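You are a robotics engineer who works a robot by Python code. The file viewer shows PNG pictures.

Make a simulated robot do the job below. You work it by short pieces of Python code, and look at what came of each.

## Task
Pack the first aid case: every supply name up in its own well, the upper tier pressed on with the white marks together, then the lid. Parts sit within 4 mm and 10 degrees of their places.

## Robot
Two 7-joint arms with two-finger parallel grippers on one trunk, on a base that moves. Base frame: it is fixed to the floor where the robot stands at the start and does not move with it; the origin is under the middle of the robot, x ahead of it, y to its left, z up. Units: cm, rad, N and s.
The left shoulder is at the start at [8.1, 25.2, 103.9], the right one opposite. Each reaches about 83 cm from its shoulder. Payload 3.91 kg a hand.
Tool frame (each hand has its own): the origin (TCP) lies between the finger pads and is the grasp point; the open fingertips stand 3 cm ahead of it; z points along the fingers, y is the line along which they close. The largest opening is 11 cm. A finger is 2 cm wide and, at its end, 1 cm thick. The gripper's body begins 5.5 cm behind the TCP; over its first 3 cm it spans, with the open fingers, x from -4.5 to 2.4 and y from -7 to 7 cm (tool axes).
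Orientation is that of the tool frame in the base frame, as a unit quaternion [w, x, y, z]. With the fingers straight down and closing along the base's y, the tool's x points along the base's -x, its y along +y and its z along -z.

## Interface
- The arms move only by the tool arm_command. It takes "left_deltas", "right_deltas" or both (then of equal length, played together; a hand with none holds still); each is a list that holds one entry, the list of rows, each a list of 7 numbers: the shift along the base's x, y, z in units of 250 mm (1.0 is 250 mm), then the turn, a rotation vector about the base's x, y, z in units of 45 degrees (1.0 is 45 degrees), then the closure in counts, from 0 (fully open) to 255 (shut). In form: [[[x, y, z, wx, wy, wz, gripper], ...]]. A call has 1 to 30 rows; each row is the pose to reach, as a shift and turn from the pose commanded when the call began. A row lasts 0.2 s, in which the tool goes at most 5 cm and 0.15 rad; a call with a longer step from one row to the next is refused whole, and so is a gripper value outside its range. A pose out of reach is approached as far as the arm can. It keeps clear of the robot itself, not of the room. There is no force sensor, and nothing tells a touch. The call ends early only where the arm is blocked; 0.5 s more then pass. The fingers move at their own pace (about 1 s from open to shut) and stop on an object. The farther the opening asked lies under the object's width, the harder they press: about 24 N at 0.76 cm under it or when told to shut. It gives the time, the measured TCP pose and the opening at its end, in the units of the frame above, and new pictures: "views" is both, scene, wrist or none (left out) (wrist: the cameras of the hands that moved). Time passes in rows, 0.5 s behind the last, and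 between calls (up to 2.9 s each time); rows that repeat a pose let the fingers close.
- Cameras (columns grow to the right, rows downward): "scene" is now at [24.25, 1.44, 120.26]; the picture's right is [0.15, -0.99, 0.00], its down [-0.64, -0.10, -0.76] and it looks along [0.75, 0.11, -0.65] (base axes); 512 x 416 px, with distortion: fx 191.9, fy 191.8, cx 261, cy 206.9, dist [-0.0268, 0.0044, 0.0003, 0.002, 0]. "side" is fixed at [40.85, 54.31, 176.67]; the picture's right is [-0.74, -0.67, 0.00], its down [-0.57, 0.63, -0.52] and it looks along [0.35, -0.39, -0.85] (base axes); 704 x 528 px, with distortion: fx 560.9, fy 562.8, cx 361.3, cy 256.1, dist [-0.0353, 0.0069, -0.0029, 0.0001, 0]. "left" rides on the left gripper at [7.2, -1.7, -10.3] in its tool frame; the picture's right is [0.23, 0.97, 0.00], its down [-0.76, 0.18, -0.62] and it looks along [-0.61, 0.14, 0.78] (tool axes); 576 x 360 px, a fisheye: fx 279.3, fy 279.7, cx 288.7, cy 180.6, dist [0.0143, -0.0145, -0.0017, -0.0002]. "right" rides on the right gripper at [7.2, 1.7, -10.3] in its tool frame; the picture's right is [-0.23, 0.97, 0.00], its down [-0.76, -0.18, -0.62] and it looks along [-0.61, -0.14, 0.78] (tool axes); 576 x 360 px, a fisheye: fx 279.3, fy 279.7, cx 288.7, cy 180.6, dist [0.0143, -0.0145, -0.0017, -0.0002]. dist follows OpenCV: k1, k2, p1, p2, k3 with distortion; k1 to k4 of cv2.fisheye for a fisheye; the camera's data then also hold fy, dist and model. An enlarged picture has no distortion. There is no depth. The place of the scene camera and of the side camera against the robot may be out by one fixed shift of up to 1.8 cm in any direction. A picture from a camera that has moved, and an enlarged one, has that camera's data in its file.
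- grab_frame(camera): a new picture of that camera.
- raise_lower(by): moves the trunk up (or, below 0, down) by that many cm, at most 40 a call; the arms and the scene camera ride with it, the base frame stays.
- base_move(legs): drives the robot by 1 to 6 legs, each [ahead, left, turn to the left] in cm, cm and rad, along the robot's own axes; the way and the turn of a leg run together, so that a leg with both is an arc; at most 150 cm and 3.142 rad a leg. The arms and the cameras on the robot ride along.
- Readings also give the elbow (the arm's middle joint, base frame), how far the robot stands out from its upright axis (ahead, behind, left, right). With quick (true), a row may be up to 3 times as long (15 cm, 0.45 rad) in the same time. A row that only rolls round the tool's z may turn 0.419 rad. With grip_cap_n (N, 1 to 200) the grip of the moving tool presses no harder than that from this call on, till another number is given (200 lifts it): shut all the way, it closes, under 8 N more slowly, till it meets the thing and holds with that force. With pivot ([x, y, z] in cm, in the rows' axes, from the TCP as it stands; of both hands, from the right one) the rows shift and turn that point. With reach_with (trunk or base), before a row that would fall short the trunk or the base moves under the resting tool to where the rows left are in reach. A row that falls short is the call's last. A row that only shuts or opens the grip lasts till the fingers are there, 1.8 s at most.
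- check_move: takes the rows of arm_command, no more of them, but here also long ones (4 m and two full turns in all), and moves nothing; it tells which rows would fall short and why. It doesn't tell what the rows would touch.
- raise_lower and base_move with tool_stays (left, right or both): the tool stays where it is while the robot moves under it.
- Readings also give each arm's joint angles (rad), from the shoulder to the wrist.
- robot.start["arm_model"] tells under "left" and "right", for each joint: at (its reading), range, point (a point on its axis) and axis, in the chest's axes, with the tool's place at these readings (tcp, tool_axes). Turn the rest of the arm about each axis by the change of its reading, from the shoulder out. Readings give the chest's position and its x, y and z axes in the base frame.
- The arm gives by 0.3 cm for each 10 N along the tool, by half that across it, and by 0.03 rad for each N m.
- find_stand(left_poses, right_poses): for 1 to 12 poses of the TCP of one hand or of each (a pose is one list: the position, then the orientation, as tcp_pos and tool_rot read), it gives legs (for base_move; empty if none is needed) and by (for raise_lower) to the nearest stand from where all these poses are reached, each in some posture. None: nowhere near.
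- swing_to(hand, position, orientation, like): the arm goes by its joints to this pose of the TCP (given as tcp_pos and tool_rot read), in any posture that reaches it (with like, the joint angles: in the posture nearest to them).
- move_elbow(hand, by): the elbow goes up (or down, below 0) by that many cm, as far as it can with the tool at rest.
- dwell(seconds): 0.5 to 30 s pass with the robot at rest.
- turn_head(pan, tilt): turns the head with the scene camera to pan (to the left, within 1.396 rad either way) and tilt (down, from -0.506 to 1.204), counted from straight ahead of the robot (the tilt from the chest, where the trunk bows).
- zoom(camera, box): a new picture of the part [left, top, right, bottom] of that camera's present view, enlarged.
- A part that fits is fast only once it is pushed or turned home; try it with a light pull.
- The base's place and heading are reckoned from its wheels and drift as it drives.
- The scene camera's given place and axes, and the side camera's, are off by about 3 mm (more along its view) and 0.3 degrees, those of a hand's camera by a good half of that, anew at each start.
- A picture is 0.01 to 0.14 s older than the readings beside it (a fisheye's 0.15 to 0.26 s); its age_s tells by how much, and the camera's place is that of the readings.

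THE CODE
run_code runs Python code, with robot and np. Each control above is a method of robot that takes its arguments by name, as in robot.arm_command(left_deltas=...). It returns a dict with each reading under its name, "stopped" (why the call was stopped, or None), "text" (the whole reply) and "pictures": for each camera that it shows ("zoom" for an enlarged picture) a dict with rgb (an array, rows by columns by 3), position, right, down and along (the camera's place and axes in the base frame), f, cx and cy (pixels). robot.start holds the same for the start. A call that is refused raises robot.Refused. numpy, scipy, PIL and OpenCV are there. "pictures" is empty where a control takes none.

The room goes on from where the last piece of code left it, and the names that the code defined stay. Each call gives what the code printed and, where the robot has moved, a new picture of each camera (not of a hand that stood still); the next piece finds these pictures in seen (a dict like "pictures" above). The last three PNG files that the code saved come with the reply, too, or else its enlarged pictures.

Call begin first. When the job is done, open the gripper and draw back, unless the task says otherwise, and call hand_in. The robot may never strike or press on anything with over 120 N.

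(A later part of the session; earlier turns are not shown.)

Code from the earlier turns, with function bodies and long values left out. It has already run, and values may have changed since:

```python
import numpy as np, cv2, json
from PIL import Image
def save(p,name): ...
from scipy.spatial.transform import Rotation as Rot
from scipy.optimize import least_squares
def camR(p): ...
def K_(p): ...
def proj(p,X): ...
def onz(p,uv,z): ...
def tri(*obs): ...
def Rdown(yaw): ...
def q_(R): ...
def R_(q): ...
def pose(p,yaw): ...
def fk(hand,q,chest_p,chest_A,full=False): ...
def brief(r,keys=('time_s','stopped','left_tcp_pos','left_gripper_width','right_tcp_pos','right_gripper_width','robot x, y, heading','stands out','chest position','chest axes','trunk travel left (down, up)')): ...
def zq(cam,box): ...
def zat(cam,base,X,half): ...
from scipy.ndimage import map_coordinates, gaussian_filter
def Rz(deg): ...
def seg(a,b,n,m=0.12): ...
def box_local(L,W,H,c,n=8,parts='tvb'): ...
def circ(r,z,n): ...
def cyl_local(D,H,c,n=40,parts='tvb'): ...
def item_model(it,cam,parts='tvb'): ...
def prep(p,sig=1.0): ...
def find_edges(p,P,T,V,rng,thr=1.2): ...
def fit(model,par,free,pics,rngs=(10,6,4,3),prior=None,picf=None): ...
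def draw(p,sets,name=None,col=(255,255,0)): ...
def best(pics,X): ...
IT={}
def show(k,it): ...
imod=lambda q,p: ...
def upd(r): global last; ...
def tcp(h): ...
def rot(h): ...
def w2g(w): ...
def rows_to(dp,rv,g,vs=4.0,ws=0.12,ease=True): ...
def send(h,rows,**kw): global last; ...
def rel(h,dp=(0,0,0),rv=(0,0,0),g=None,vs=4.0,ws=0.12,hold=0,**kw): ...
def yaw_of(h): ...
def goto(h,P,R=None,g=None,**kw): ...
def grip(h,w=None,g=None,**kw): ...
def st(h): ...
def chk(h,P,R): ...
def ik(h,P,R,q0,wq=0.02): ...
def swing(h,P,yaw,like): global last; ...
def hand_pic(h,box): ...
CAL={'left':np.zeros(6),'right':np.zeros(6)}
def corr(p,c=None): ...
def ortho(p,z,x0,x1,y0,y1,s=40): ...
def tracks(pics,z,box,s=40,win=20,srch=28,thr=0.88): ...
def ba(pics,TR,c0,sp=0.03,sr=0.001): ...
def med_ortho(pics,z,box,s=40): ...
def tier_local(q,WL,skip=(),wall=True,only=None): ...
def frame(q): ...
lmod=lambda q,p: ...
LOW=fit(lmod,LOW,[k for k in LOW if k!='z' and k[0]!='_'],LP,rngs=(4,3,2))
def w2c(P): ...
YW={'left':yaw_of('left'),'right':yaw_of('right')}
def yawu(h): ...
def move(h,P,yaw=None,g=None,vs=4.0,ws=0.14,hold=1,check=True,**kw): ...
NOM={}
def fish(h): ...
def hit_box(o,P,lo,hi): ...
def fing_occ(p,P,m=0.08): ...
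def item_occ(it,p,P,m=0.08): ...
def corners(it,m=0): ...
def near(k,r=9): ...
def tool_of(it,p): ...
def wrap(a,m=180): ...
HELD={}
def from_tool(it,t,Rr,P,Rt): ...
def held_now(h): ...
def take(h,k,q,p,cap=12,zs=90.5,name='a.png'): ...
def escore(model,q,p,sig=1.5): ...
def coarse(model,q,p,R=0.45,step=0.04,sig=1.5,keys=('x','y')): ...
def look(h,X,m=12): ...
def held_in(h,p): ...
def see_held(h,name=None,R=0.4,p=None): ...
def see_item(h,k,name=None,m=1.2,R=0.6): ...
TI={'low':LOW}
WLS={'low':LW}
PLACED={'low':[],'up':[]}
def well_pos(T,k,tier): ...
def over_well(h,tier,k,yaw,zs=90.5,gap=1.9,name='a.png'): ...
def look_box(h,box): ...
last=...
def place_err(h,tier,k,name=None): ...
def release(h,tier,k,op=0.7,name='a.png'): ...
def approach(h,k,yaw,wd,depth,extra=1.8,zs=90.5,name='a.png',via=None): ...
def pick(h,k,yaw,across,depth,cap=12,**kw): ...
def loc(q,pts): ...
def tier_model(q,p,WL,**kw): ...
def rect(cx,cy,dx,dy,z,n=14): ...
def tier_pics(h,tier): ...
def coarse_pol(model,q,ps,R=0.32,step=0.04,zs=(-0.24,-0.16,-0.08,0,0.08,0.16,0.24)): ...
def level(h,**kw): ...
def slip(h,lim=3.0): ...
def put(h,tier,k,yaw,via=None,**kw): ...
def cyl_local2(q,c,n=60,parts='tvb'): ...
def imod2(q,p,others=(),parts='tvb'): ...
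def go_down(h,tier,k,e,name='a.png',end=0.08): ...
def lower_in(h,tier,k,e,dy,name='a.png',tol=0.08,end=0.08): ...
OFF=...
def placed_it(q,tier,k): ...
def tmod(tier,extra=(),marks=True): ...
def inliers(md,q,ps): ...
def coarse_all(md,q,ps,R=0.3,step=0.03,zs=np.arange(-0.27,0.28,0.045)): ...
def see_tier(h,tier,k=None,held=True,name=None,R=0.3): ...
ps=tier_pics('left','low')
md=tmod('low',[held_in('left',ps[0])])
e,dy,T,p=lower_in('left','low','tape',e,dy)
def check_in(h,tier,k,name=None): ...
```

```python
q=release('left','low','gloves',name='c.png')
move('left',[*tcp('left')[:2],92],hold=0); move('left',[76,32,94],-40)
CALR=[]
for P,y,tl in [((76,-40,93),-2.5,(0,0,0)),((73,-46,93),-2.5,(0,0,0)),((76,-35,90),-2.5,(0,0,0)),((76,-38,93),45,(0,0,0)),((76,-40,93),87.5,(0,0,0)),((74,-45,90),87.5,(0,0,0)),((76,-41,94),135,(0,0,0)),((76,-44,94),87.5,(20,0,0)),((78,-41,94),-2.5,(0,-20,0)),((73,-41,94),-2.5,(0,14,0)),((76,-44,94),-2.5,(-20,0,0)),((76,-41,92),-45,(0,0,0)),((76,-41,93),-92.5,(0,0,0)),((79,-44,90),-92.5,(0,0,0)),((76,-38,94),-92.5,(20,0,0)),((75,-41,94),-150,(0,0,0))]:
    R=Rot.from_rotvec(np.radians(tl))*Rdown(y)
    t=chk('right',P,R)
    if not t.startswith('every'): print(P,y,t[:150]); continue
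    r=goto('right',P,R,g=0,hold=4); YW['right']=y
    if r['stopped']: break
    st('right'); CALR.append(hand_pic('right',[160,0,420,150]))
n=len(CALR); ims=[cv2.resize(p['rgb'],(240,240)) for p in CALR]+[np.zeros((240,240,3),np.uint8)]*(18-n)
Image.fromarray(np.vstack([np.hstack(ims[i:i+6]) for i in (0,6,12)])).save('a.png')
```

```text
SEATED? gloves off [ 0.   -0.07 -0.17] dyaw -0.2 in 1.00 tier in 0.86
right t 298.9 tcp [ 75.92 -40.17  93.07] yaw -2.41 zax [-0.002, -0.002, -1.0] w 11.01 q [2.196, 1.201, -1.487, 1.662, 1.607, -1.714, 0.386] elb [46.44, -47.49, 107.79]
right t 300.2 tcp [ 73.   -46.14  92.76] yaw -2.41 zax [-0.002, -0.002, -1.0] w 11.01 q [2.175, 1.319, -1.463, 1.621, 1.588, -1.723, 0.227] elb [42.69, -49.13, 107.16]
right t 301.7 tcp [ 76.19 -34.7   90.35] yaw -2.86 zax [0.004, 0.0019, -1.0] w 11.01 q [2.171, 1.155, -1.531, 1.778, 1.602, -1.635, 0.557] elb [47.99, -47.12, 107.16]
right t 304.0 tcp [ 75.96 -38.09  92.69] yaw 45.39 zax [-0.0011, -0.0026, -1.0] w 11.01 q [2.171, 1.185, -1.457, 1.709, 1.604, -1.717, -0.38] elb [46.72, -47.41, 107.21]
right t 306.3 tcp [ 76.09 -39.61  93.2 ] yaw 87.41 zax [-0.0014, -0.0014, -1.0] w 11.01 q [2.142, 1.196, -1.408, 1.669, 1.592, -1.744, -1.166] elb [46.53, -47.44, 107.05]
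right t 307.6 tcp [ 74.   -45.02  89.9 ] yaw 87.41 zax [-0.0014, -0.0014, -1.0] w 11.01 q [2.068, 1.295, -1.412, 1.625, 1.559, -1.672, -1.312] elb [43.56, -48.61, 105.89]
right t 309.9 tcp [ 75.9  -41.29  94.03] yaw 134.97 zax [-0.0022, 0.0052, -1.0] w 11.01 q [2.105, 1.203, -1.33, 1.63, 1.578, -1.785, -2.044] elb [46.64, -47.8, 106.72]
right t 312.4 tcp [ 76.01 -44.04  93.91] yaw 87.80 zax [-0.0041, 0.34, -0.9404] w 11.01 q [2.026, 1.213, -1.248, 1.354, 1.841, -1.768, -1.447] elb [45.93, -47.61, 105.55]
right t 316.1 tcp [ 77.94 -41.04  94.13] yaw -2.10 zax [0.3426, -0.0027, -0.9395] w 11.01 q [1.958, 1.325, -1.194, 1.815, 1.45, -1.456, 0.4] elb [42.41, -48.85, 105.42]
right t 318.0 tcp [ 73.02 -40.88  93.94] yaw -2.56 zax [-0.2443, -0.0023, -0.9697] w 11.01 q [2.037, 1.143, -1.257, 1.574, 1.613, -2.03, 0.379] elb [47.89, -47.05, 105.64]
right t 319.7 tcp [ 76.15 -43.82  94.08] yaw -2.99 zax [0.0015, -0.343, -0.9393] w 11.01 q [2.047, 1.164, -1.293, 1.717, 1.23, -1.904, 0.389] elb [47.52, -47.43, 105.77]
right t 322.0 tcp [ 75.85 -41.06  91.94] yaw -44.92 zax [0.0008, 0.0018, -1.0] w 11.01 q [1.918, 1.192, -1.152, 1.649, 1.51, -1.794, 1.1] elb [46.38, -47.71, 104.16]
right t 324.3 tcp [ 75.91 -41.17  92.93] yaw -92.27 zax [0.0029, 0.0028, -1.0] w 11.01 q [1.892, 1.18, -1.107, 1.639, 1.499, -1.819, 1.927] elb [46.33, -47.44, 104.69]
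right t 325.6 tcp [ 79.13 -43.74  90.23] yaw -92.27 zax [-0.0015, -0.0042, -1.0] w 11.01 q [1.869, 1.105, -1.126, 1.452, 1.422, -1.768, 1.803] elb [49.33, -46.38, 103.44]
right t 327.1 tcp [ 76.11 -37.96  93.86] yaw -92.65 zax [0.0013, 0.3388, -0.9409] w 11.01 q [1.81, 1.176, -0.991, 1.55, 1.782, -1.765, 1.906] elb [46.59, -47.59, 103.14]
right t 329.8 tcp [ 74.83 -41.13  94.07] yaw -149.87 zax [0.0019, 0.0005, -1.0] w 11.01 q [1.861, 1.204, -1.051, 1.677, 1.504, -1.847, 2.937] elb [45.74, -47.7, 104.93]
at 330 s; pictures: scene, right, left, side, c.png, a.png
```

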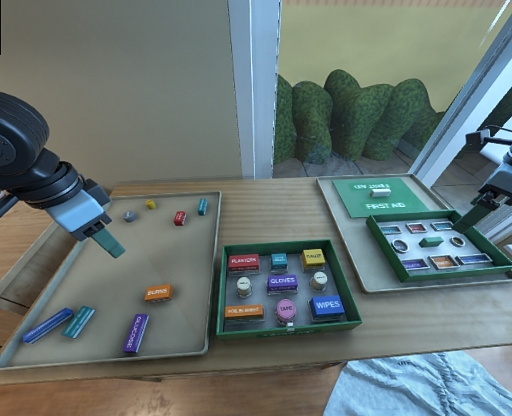

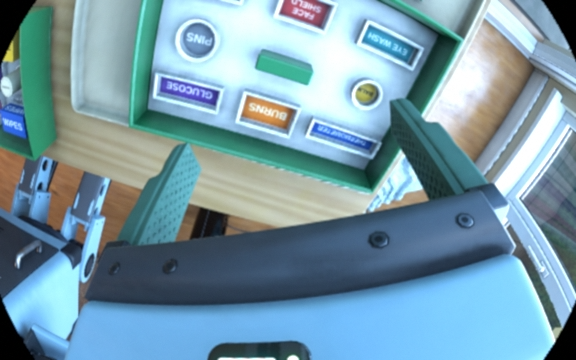

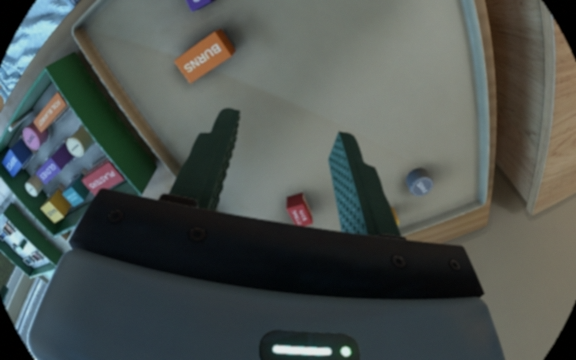

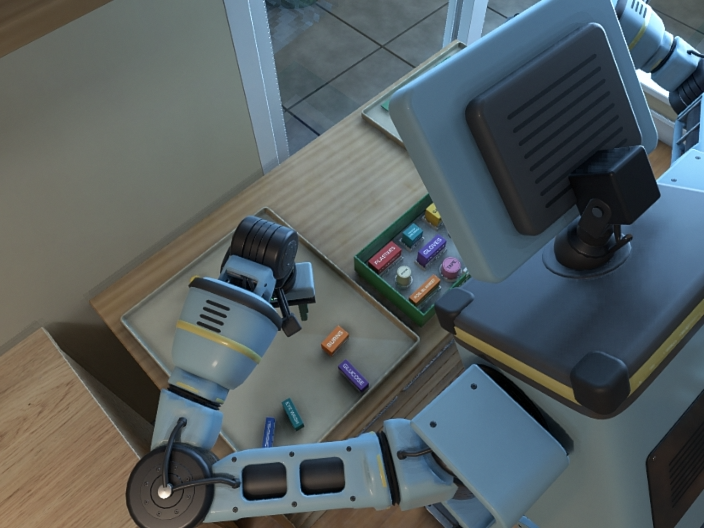

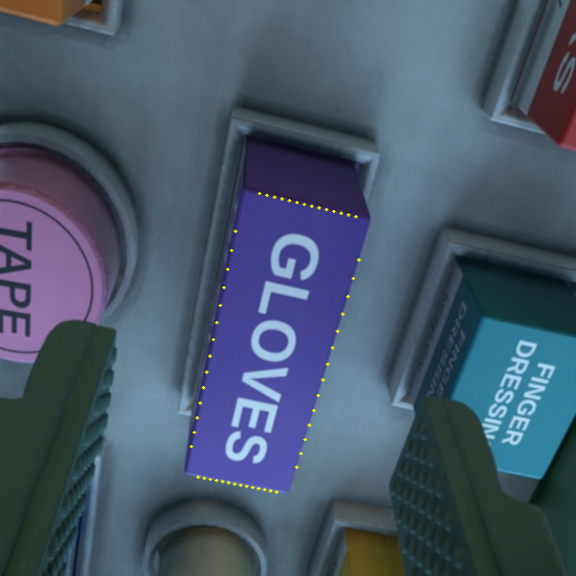

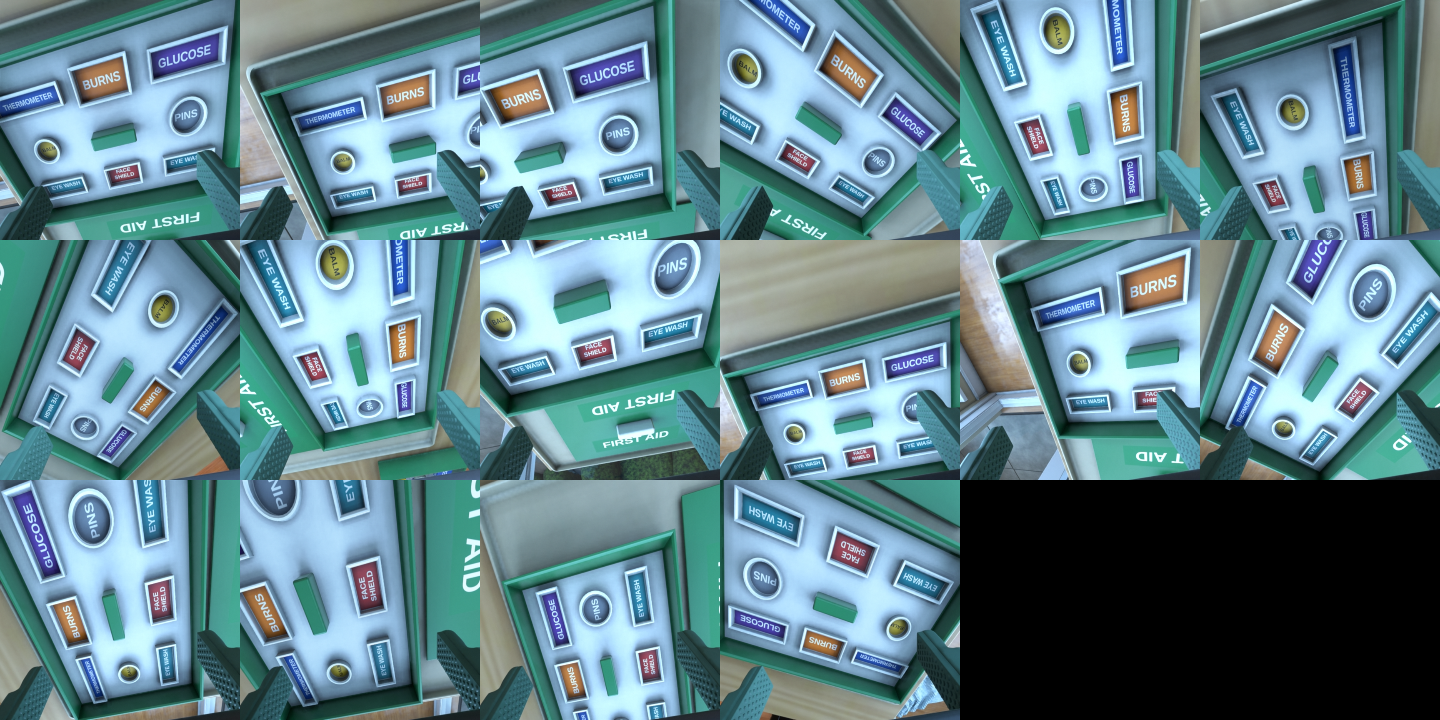

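```python
Tt=np.array([R_(a['q']).as_matrix().T@(a['position']-a['tcp']) for a in CALR]); print(Tt.mean(0),Tt.std(0))
Mm=Rot.from_matrix(np.array([camR(a)@R_(a['q']).as_matrix() for a in CALR])).mean(); NOM['right']=(Tt.mean(0),Mm.as_matrix(),NOM['right'][2])
TR,O=tracks(CALR,78.9,(65,87,-56,-26)); print(len(TR),sum(map(len,TR)))
cR,dR,X,e,sd=ba(CALR,TR,np.zeros(6),sp=0.07); print(np.round(cR,4).tolist(),np.round(sd,4).tolist()); print(dR[:,:3].std(0)); print('res',np.median(np.linalg.norm(e,axis=1)),'z',np.percentile(X[:,2],[10,25,50,75,90]))
CAL['right']=cR; RP=[corr(p,cR+dR[j]) for j,p in enumerate(CALR)]
zf=np.percentile(X[:,2],25); Image.fromarray(med_ortho(RP,zf+0.96,(65,87,-56,-26),35)).save('a.png')
move('right',[86,-41,93],-150,hold=2)
p=look('right',np.array([[85,-35,78],[85,-47,78],[85,-35,83],[85,-47,83],[87,-41,78]])); save(p,'b.png')
```

```text
[  7.25   1.72 -10.27] [0.07 0.07 0.07]
123 1104
[-0.0068, -0.0663, 0.3833, 0.002, -0.0005, -0.0001] [0.0244, 0.0631, 0.0813, 0.0004, 0.0011, 0.0014]
[0.05 0.06 0.06]
res 0.005031921906545603 z [79.23 79.24 80.08 80.14 80.18]
at 331 s; pictures: scene, right, side, a.png, b.png
```

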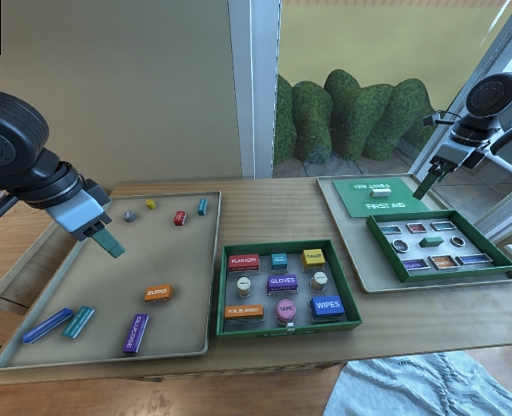

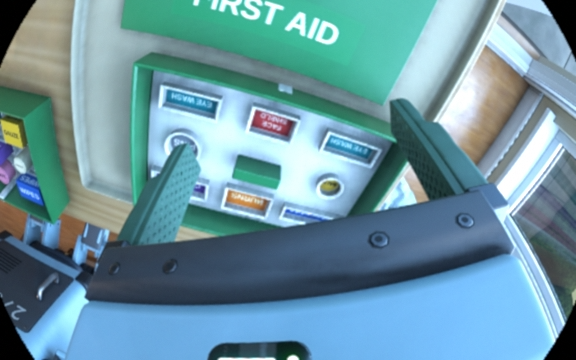

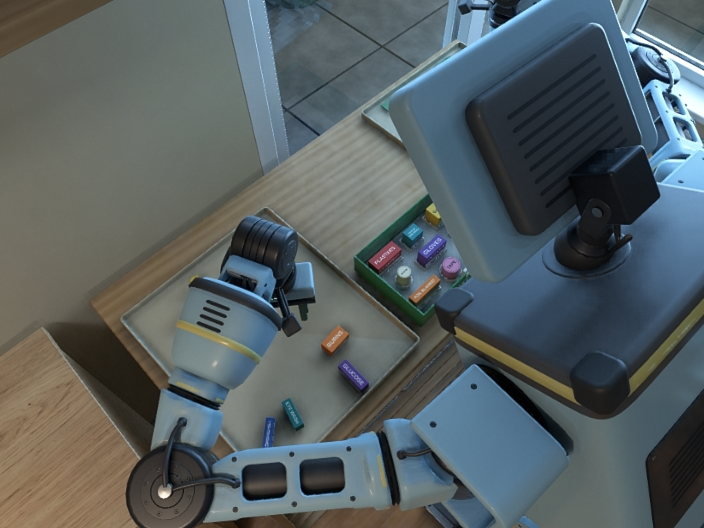

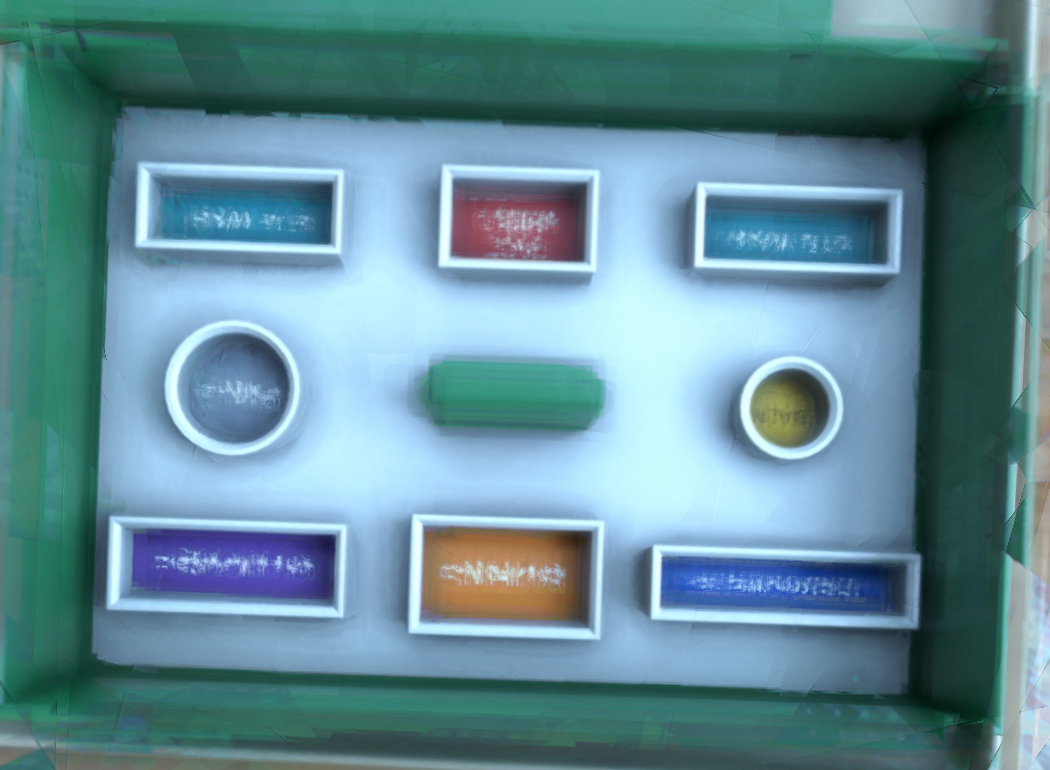

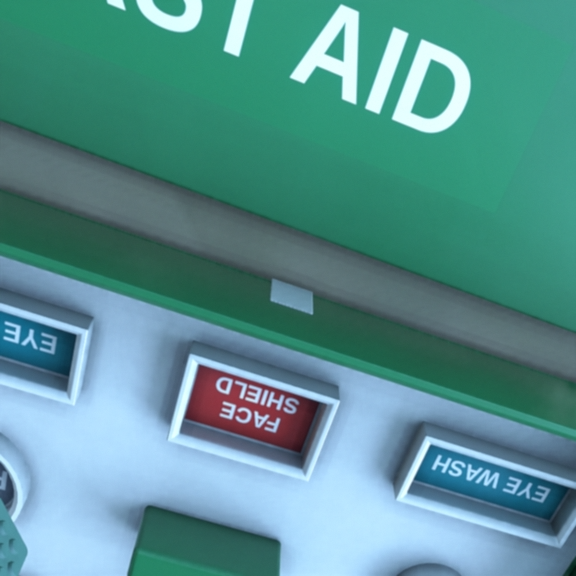

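```python
UW={'eye1':(1,1,2.45,5.95),'face':(1,0,2.9,4.55),'eye2':(1,-1,2.45,5.95),'pins':(0,1,3.8,None),'balm':(0,-1,2.95,None),'glucose':(-1,1,2.7,6.8),'burns':(-1,0,3.4,5.5),'thermo':(-1,-1,2.15,7.7)}
UP=dict(x=75.63,y=-40.66,z=79.23,yaw=-2.2,gx=5.1,gy=8.0,rim=0.96,A=17.9,B=25.77,Hw=3.1,Ai=16.8,Bi=24.6,rx=0.,ry=0.)
for k,(i,j,a,b) in UW.items():
    UP[k+'_a']=a
    if b: UP[k+'_b']=b
WLS['up']=UW; umod=lambda q,p:tier_model(q,p,UW)
def umod_w(q,p):
    P,T=tier_local(q,UW,wall=False); R,o=frame(q); return P@R.T+o,T@R.T,tier_model(q,p,UW)[2][:len(P)]
fr=[k for k in UP if k not in('z','A','B','Hw','Ai','Bi','rx','ry')]
UP=fit(umod_w,UP,fr,RP,rngs=(4,3,2)); 
for hw in (2.7,2.9,3.1,3.3,3.5): print(hw,inliers(umod,dict(UP,Hw=hw),RP))
UP=fit(umod,UP,['A','B','Hw','Ai','Bi'],RP,rngs=(8,5,3,2)); show('up',UP)
HD=dict(kind='box',x=UP['x'],y=UP['y'],z=UP['z'],yaw=UP['yaw']-90,L=4.6,W=1.3,H=2.5)
HD=fit(lambda q,p:item_model(q,p['position']),HD,['x','y','L','W','H'],RP,rngs=(8,5,3,2)); show('handle',HD)
Image.fromarray(np.hstack([draw(RP[j],[umod(UP,RP[j]),item_model(HD,RP[j]['position'])]) for j in (1,12)])).save('a.png')
for k in UW: print(k,UP[k+'_a']-0.8,UP.get(k+'_b',0)-0.8,'vs',IT[k]['W'],IT[k]['L'])
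```

```text
2.7 5643.188055156577
2.9 5903.162491024112
3.1 5717.88824425284
3.3 5637.41926525165
3.5 5409.821071643413
up        x 75.65 y -40.63 z 79.23 yaw -2.04 gx 5.13 gy 8.00 rim 0.95 A 17.85 B 25.63 Hw 3.03 Ai 16.63 Bi 24.34 rx 0.00 ry 0.00 eye1_a 2.44 eye1_b 5.91 face_a 2.93 face_b 4.52 eye2_a 2.44 eye2_b 5.89 pins_a 3.87 balm_a 2.94 glucose_a 2.68 glucose_b 6.80 burns_a 3.41 burns_b 5.50 thermo_a 2.14 thermo_b 7.67 _n 8860.00 _in 0.96 _med 0.16
handle    x 75.66 y -40.59 z 79.23 yaw -92.04 L 4.65 W 1.34 H 2.46 _n 1024.00 _in 0.91 _med 0.49
eye1 1.6357434938808424 5.106424571795214 vs 1.6647019820046869 5.156927047044181
face 2.1293967296686285 3.7184986397139816 vs 2.0866180900000133 3.750904138678348
eye2 1.6393716664757074 5.093792536401653 vs 1.627288896765288 5.150605019958396
pins 3.065633585218438 -0.8 vs 2.925034698992785 2.925034698992785
balm 2.1391153524947715 -0.8 vs 2.180899372653807 2.180899372653807
glucose 1.8787020068438711 5.997926801713107 vs 1.9165276325154341 6.061399440863158
burns 2.6136101069080038 4.7030235476506235 vs 2.6540175972586364 4.751365743105459
thermo 1.342068474180082 6.872348474637835 vs 1.3720998117971253 7.029603499839799
at 331 s; pictures: a.png
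```

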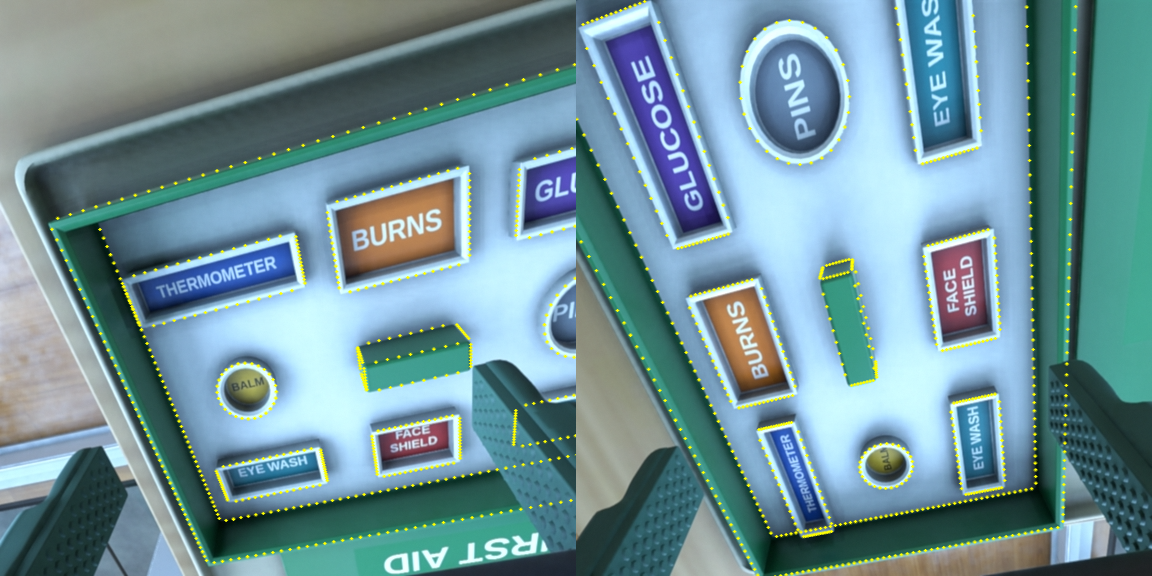

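```python
sc=1.0105
UP2=dict(UP)
for k in UP2:
    if k in('gx','gy','rim','A','B','Hw','Ai','Bi') or k.endswith('_a') or k.endswith('_b'): UP2[k]*=sc
o=frame(UP)[1]
# true camera poses relative to the tier, with the scale fixed
rel_pos=[(p['position']-o)*sc for p in RP]; rel_M=[camR(p) for p in RP]
def f(x):
    out=[]; Rw=Rot.from_rotvec(x[9:12]).as_matrix()
    for p0,rp,M in zip(CALR,rel_pos,rel_M):
        q=corr(p0,x[:6]); out+=list((q['position']-(x[6:9]+Rw@rp))/0.06); out+=list(Rot.from_matrix((M@Rw.T).T@camR(q)).as_rotvec()/0.001)
    return np.r_[out,x[:3]/0.2]
s=least_squares(f,np.r_[cR,o,0,0,0]); print(np.round(s.x,4).tolist(),np.sqrt((s.fun**2).mean()),np.round(np.sqrt(np.diag(np.linalg.inv(s.jac.T@s.jac))),3).tolist())
CAL['right']=s.x[:6]; UP2.update(x=s.x[6],y=s.x[7],z=s.x[8],yaw=UP['yaw']+np.degrees(s.x[11])); UP=UP2; TI['up']=UP; show('up',UP)
for k in ('L','W','H'): HD[k]*=sc
move('right',[76,-30,92],-2.5,hold=0); move('right',[70,-3,92],-2.5,hold=2)
T,p=see_tier('right','low',held=False,name='a.png',R=0.36); print({k:round(T[k],2) for k in('x','y','z','yaw','_in','_n','_s')}); st('right')
```

```text
[-0.0018, -0.1193, 0.319, 0.002, -0.0007, 0.0001, 75.6531, -40.6211, 79.0017, 0.0, -0.0, 0.0002] 0.7980503757037212 [0.019, 0.05, 0.061, 0.0, 0.001, 0.001, 0.017, 0.017, 0.077, 0.0, 0.0, 0.001]
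up        x 75.65 y -40.62 z 79.00 yaw -2.03 gx 5.19 gy 8.08 rim 0.96 A 18.04 B 25.90 Hw 3.06 Ai 16.80 Bi 24.60 rx 0.00 ry 0.00 eye1_a 2.46 eye1_b 5.97 face_a 2.96 face_b 4.57 eye2_a 2.46 eye2_b 5.96 pins_a 3.91 balm_a 2.97 glucose_a 2.71 glucose_b 6.87 burns_a 3.45 burns_b 5.56 thermo_a 2.16 thermo_b 7.75 _n 8860.00 _in 0.96 _med 0.16
{'x': 69.42, 'y': -0.36, 'z': 78.52, 'yaw': -2.45, '_in': 0.94, '_n': 655, '_s': 6.9}
right t 337.6 tcp [70.28 -2.99 92.13] yaw -2.64 zax [-0.0059, 0.0041, -1.0] w 11.01 q [2.077, 0.492, -1.372, 2.072, 1.62, -1.745, 1.51] elb [63.85, -32.83, 105.72]
at 338 s; pictures: scene, right, side, a.png
```

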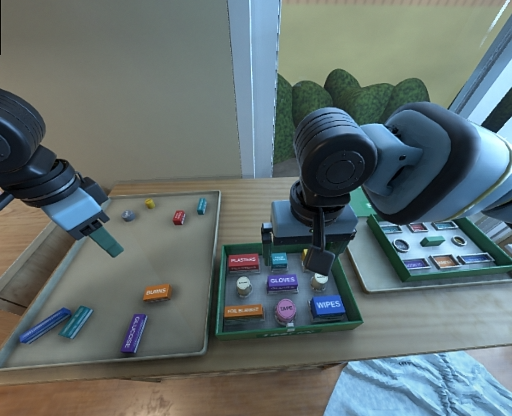

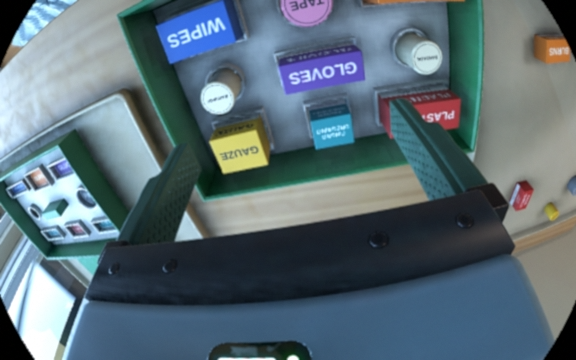

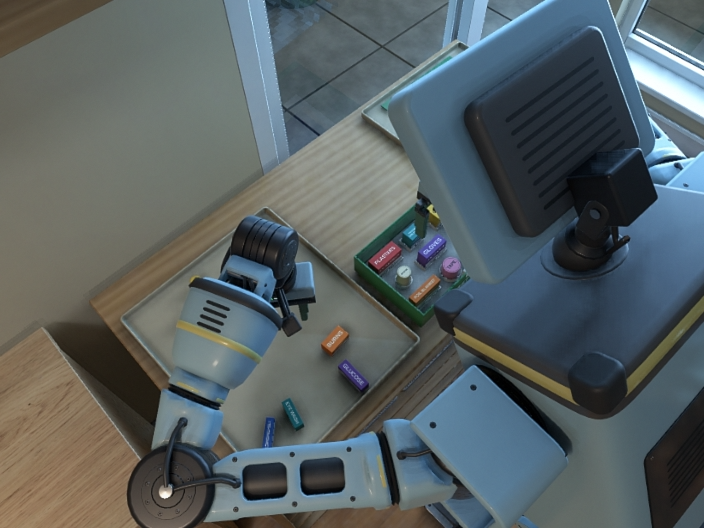

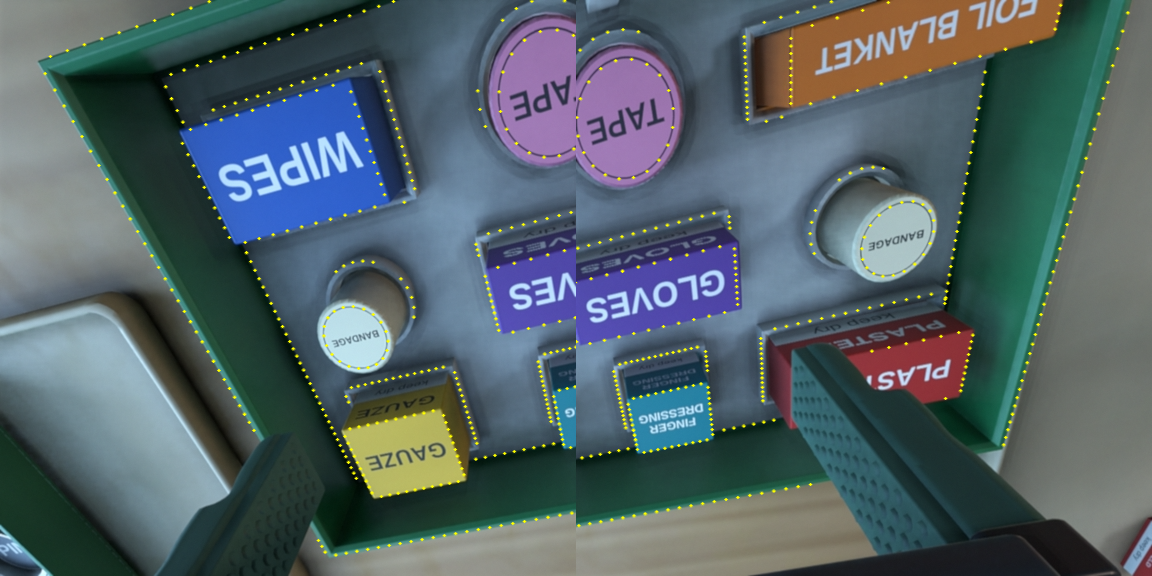

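```python
move('right',[72,-36,95],-20,g=w2g(4))
for k,(i,j,a,b) in UW.items():
    if k!='pins': IT[k]['W']=UP[k+'_a']-0.8; IT[k]['L']=UP[k+'_b']-0.8 if b else UP[k+'_a']-0.8
ZTAB=77.98
def stage(h,k,xy,yaw,via=None):
    if via is not None: move(h,[via[0],via[1],tcp(h)[2]],via[2],hold=0)
    t=HELD[h][1]; P=np.array([xy[0],xy[1],ZTAB])-Rdown(yaw).as_matrix()@t
    move(h,[P[0],P[1],tcp(h)[2]],yaw,hold=0); move(h,P+[0,0,1.0],yaw,vs=2.5,hold=2)
    p=look(h,corners(held_now(h),0.8)); z=0.5*(held_in(h,p)['z']+held_now(h)['z'])
    rel(h,(0,0,ZTAB+0.03-z),vs=0.4,hold=1); slip(h,lim=8)
    it=held_now(h); w=last[h+'_gripper_width']; grip(h,w+1.2); HELD.pop(h)
    IT[k].update(x=it['x'],y=it['y'],z=ZTAB,yaw=it['yaw'],rx=0,ry=0); rel(h,(0,0,3.0),vs=1.0,hold=1)
    q,p=see_item(h,k,name='c.png',R=0.4); IT[k]=q; print('STAGED',k,frame(q)[1],'yaw %.1f in %.2f'%(q['yaw'],q['_in']))
q,p=pick('left','thermo',-49.6,'W',1.1,extra=1.6)
stage('left','thermo',(85.5,-5),0,via=(80,20,-20))
```

```text
hover thermo [66.81 46.83 78.47] moved [ 0.   -0.15  0.17] yaw -50.1 in 0.95
  in tool [-0.   -0.18  3.87] dyaw -0.2 in 0.88
  in tool [-0.02 -0.04  3.67] dyaw -0.1 in 0.85
closed 1.34
held thermo t [0.   0.02 3.61] tilt [-1.2 -0. ] dyaw 0.6 in 0.96 n 78 s 13.7 w 1.34
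  slip px med 0.4 p75 0.7 n 31/31
STAGED thermo [85.53 -4.93 78.34] yaw -0.2 in 0.94
at 356 s; pictures: scene, right, left, side, a.png, b.png, c.png
```

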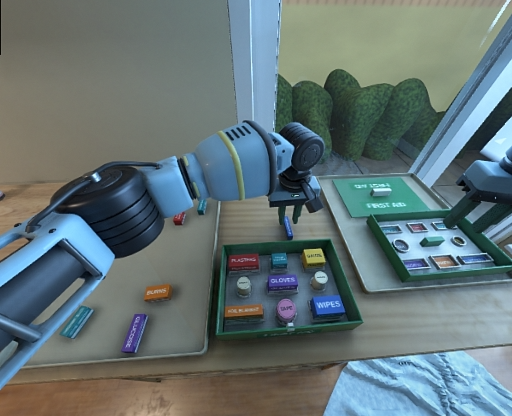

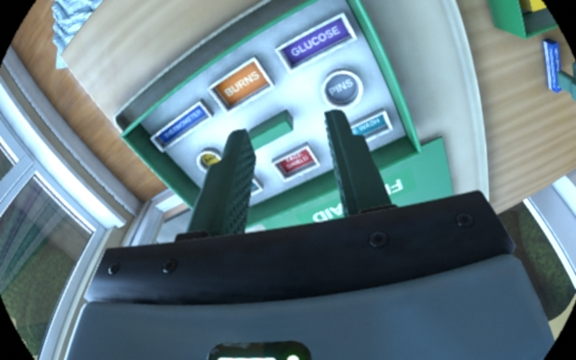

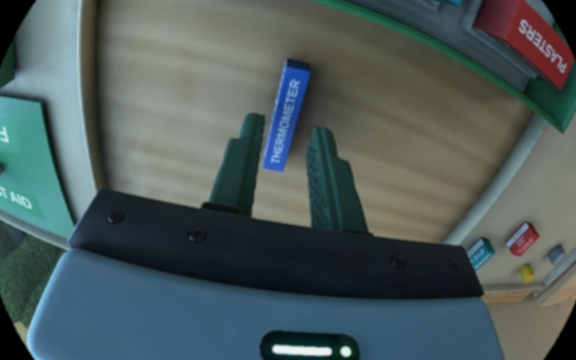

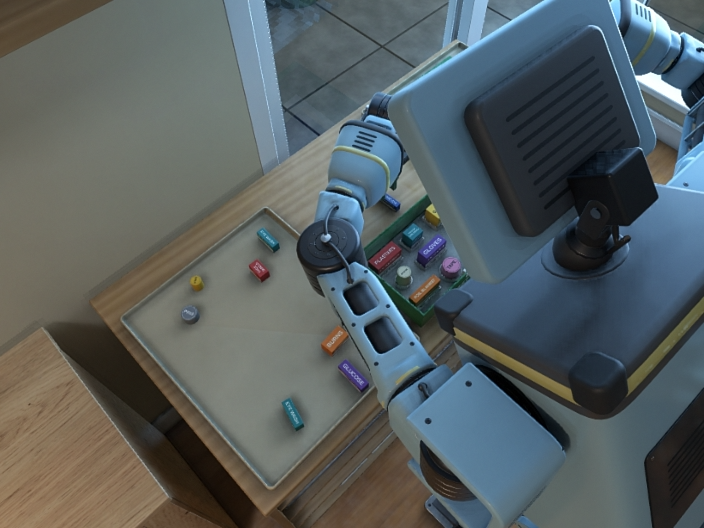

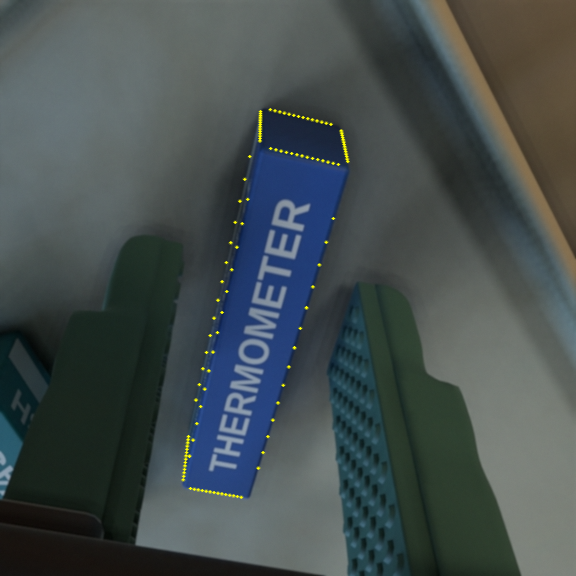

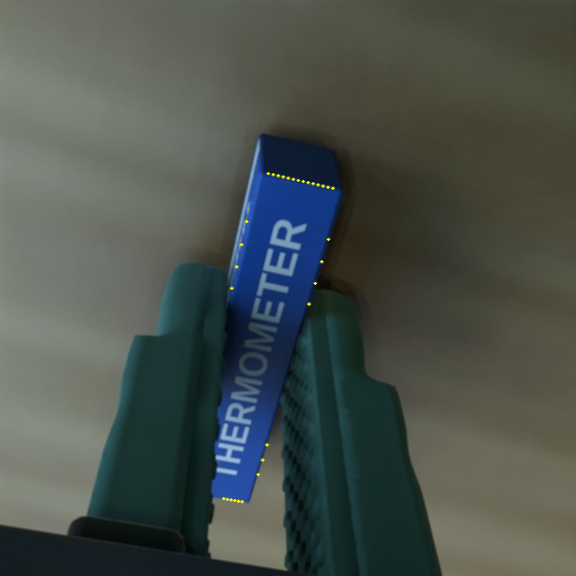

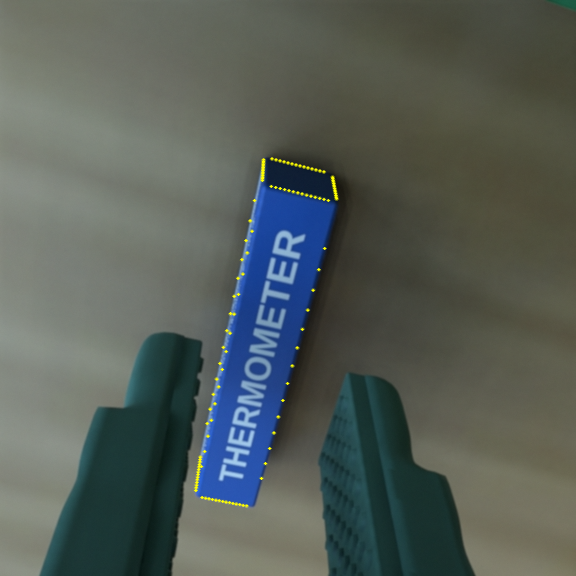

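```python
IT['thermo']['L']=7.01; ZTAB=78.03
q,p=pick('left','eye2',-4,'W',1.2,extra=1.6)
stage('left','eye2',(85.5,2),0)
q,p=pick('left','face',-5,'W',1.2,extra=1.6)
stage('left','face',(85.5,9),0)
```

```text
hover eye2 [96.31 19.51 78.25] moved [ 0.03 -0.03 -0.05] yaw -4.3 in 0.97
  in tool [-0.11 -0.13  3.96] dyaw -0.1 in 0.94
  in tool [-0.02  0.01  3.9 ] dyaw -0.1 in 0.96
closed 1.66
held eye2 t [-0.08  0.03  3.95] tilt [-0.   0.3] dyaw 0.2 in 0.92 n 76 s 13.6 w 1.66
  slip px med 0.5 p75 1.0 n 32/32
STAGED eye2 [85.79  2.13 78.29] yaw -0.0 in 0.96
hover face [92.23 25.65 78.3 ] moved [-0.1  -0.08 -0.  ] yaw -5.3 in 0.90
  in tool [-0.07  0.01  3.86] dyaw -0.0 in 0.88
closed 2.14
held face t [-0.08  0.08  3.87] tilt [ 0.  -1.2] dyaw 1.0 in 0.96 n 76 s 13.9 w 2.14
  slip px med 0.1 p75 0.2 n 31/31
STAGED face [85.47  9.1  78.03] yaw -0.1 in 0.83
at 384 s; pictures: scene, left, side, a.png, b.png, c.png
```

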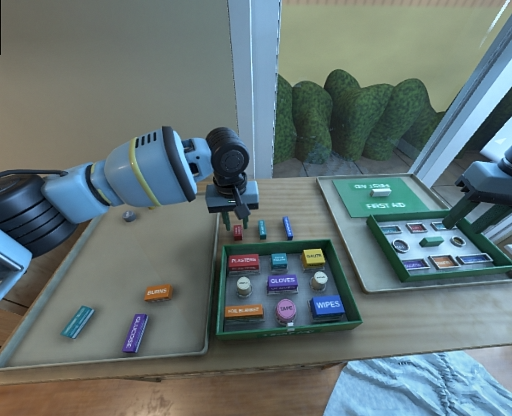

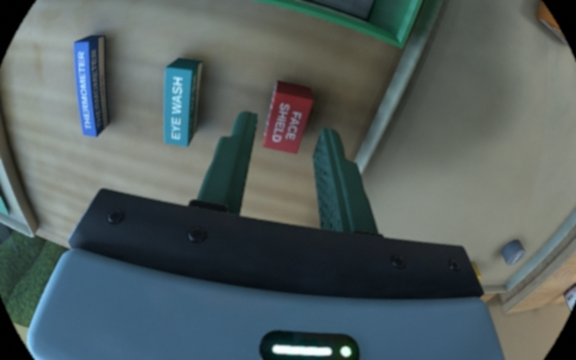

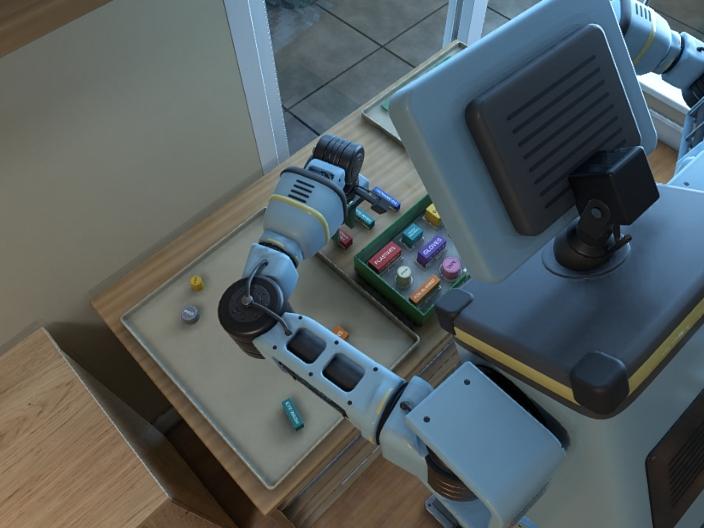

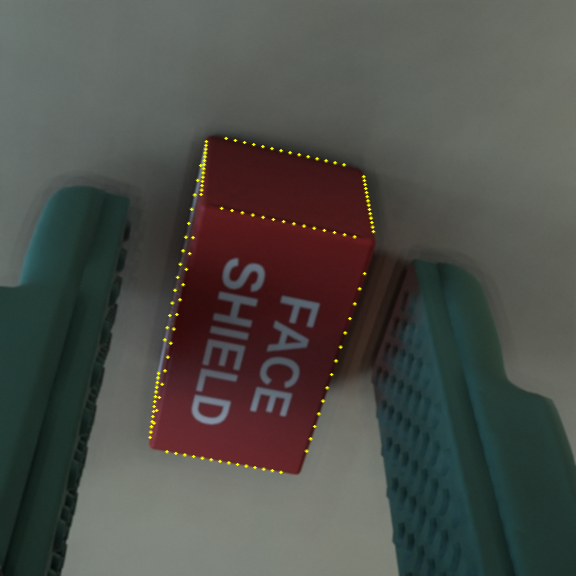

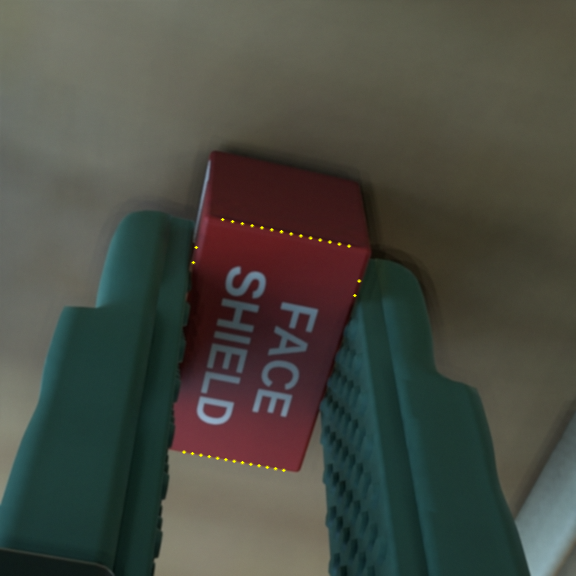

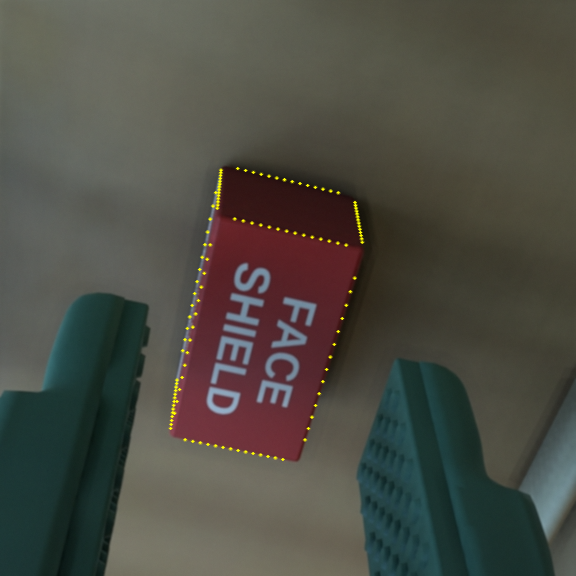

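```python
print(chk('right',(92,3,82.2),-50)[:100],chk('right',(92,3,90.5),-50)[:100])
q,p=pick('left','balm',0,'W',1.3,extra=1.6)
stage('left','balm',(92,3),0)
move('left',[*tcp('left')[:2],91],hold=0); move('left',[76,38,94],-20)
for k in ('thermo','eye2','face','balm'): IT[k]['z']=78.15
q,p=pick('right','thermo',0,'W',0.95,extra=1.6,zs=89); st('right')
```

```text
every row is in reach right hand would fall short: row 1 (row 1: the arm would meet the other arm; short by 8.2 cm and 0.0
hover balm [99.03 36.02 78.58] moved [-0.06  0.09  0.28] yaw 0.1 in 0.88
  in tool [-0.12 -0.12  4.14] dyaw 0.4 in 0.81
closed 2.1
held balm t [-0.1   0.02  4.2 ] tilt [-0.4 -0. ] dyaw 0.4 in 0.98 n 103 s 12.8 w 2.1
  slip px med 0.5 p75 2.1 n 77/77
STAGED balm [92.18  3.13 78.04] yaw 0.0 in 0.85
hover thermo [85.61 -4.97 77.93] moved [ 0.08 -0.04 -0.22] yaw -0.5 in 0.86
  in tool [0.27 0.18 3.93] dyaw -0.2 in 0.87
  in tool [-0.13 -0.12  3.98] dyaw -0.1 in 0.79
closed 1.32
held thermo t [-0.1   0.    3.97] tilt [-0.9  0.6] dyaw -0.5 in 0.84 n 76 s 14.0 w 1.32
right t 411.1 tcp [85.29 -4.83 90.34] yaw -0.34 zax [0.004, 0.008, -1.0] w 1.32 q [2.068, 0.361, -1.398, 1.478, 1.499, -1.707, 0.995] elb [66.15, -28.92, 105.19]
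at 411 s; pictures: scene, right, left, side, c.png, a.png, b.png
```

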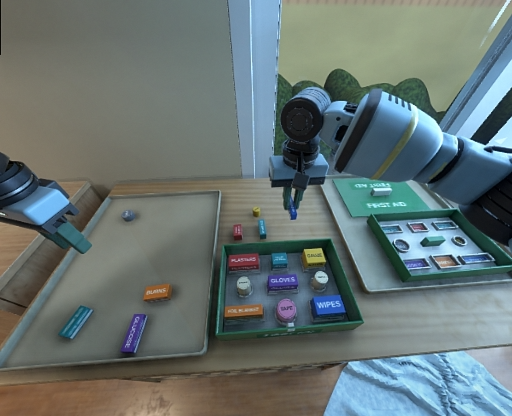

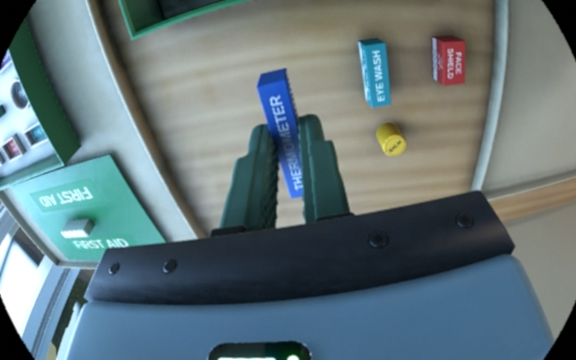

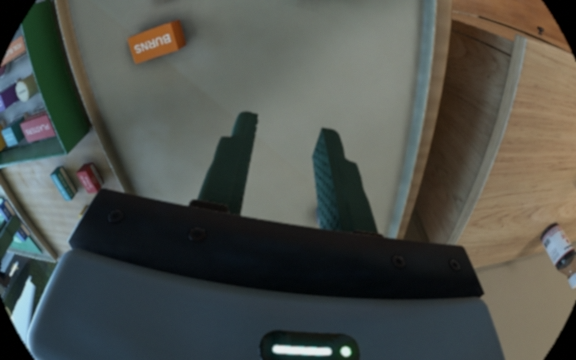

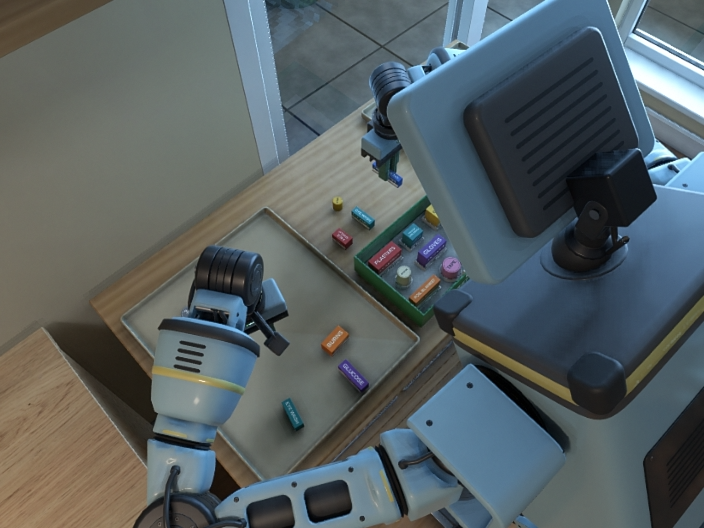

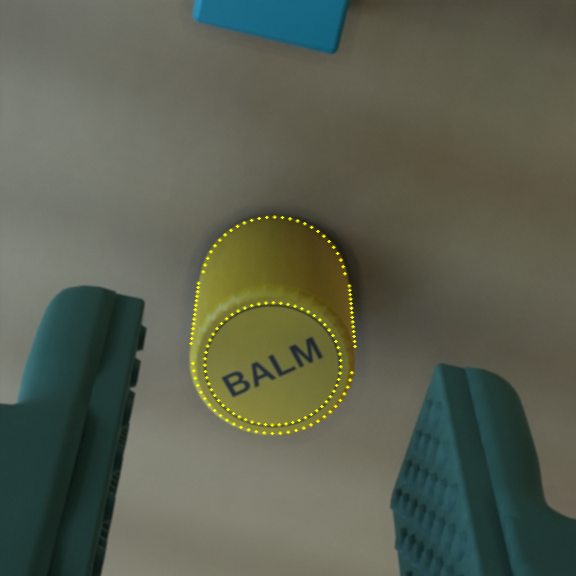

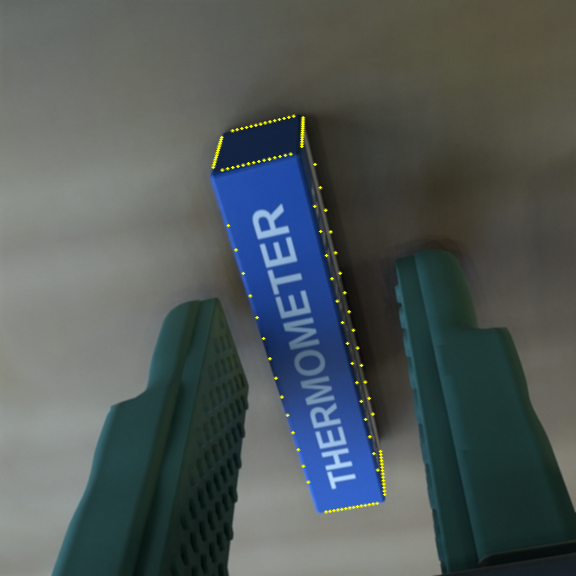

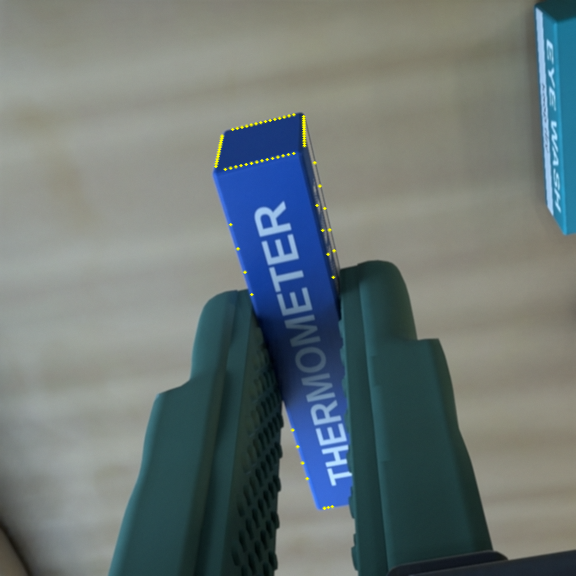

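```python
IT['handle']=dict(HD); OFF['handle']=(0,0,0); PLACED['up'].append('handle')
def well_pos(T,k,tier):
    i,j=(0,0) if k=='handle' else WLS[tier][k][:2]; R,o=frame(T); return o+R@np.array([i*T['gx'],j*T['gy'],0])
def near(k,r=9): return [v for j,v in IT.items() if j!=k and np.hypot(v['x']-IT[k]['x'],v['y']-IT[k]['y'])<r]
put('right','up','thermo',-92.03,via=(78,-28,-45),end=0.18)
```

```text
err [-0.35  0.11 -3.41] dyaw 0.18 tilt -0.4 1.2 | tier 75.73 -40.66 78.87 -2.00 in 0.98 n 340 s 7.7
  err [ 0.02  0.06 -2.  ] dyaw 0.16 tilt -0.3 1.3 | tier 75.67 -40.60 79.06 -2.03 in 0.95 n 328 s 7.8
  err [-0.1  -0.04 -1.46] dyaw 0.16 tilt -0.4 1.3 | tier 75.66 -40.57 79.04 -2.06 in 0.94 n 318 s 7.7
  err [ 0.01 -0.06 -1.36] dyaw 0.17 tilt -0.4 1.3 | tier 75.70 -40.61 78.96 -2.07 in 0.95 n 315 s 7.7
  err [ 0.02  0.04 -0.63] dyaw 0.17 tilt -0.4 1.3 | tier 75.60 -40.47 78.87 -2.11 in 0.93 n 266 s 7.8
  slip px med 0.7 p75 1.5 n 29/29
  err [ 0.1   0.02 -0.22] dyaw 0.22 tilt -0.4 1.2 | tier 75.65 -40.65 78.88 -2.03 in 0.94 n 258 s 7.8
  slip px med 0.8 p75 1.9 n 29/29
at 420 s; pictures: scene, right, side, a.png, b.png
```

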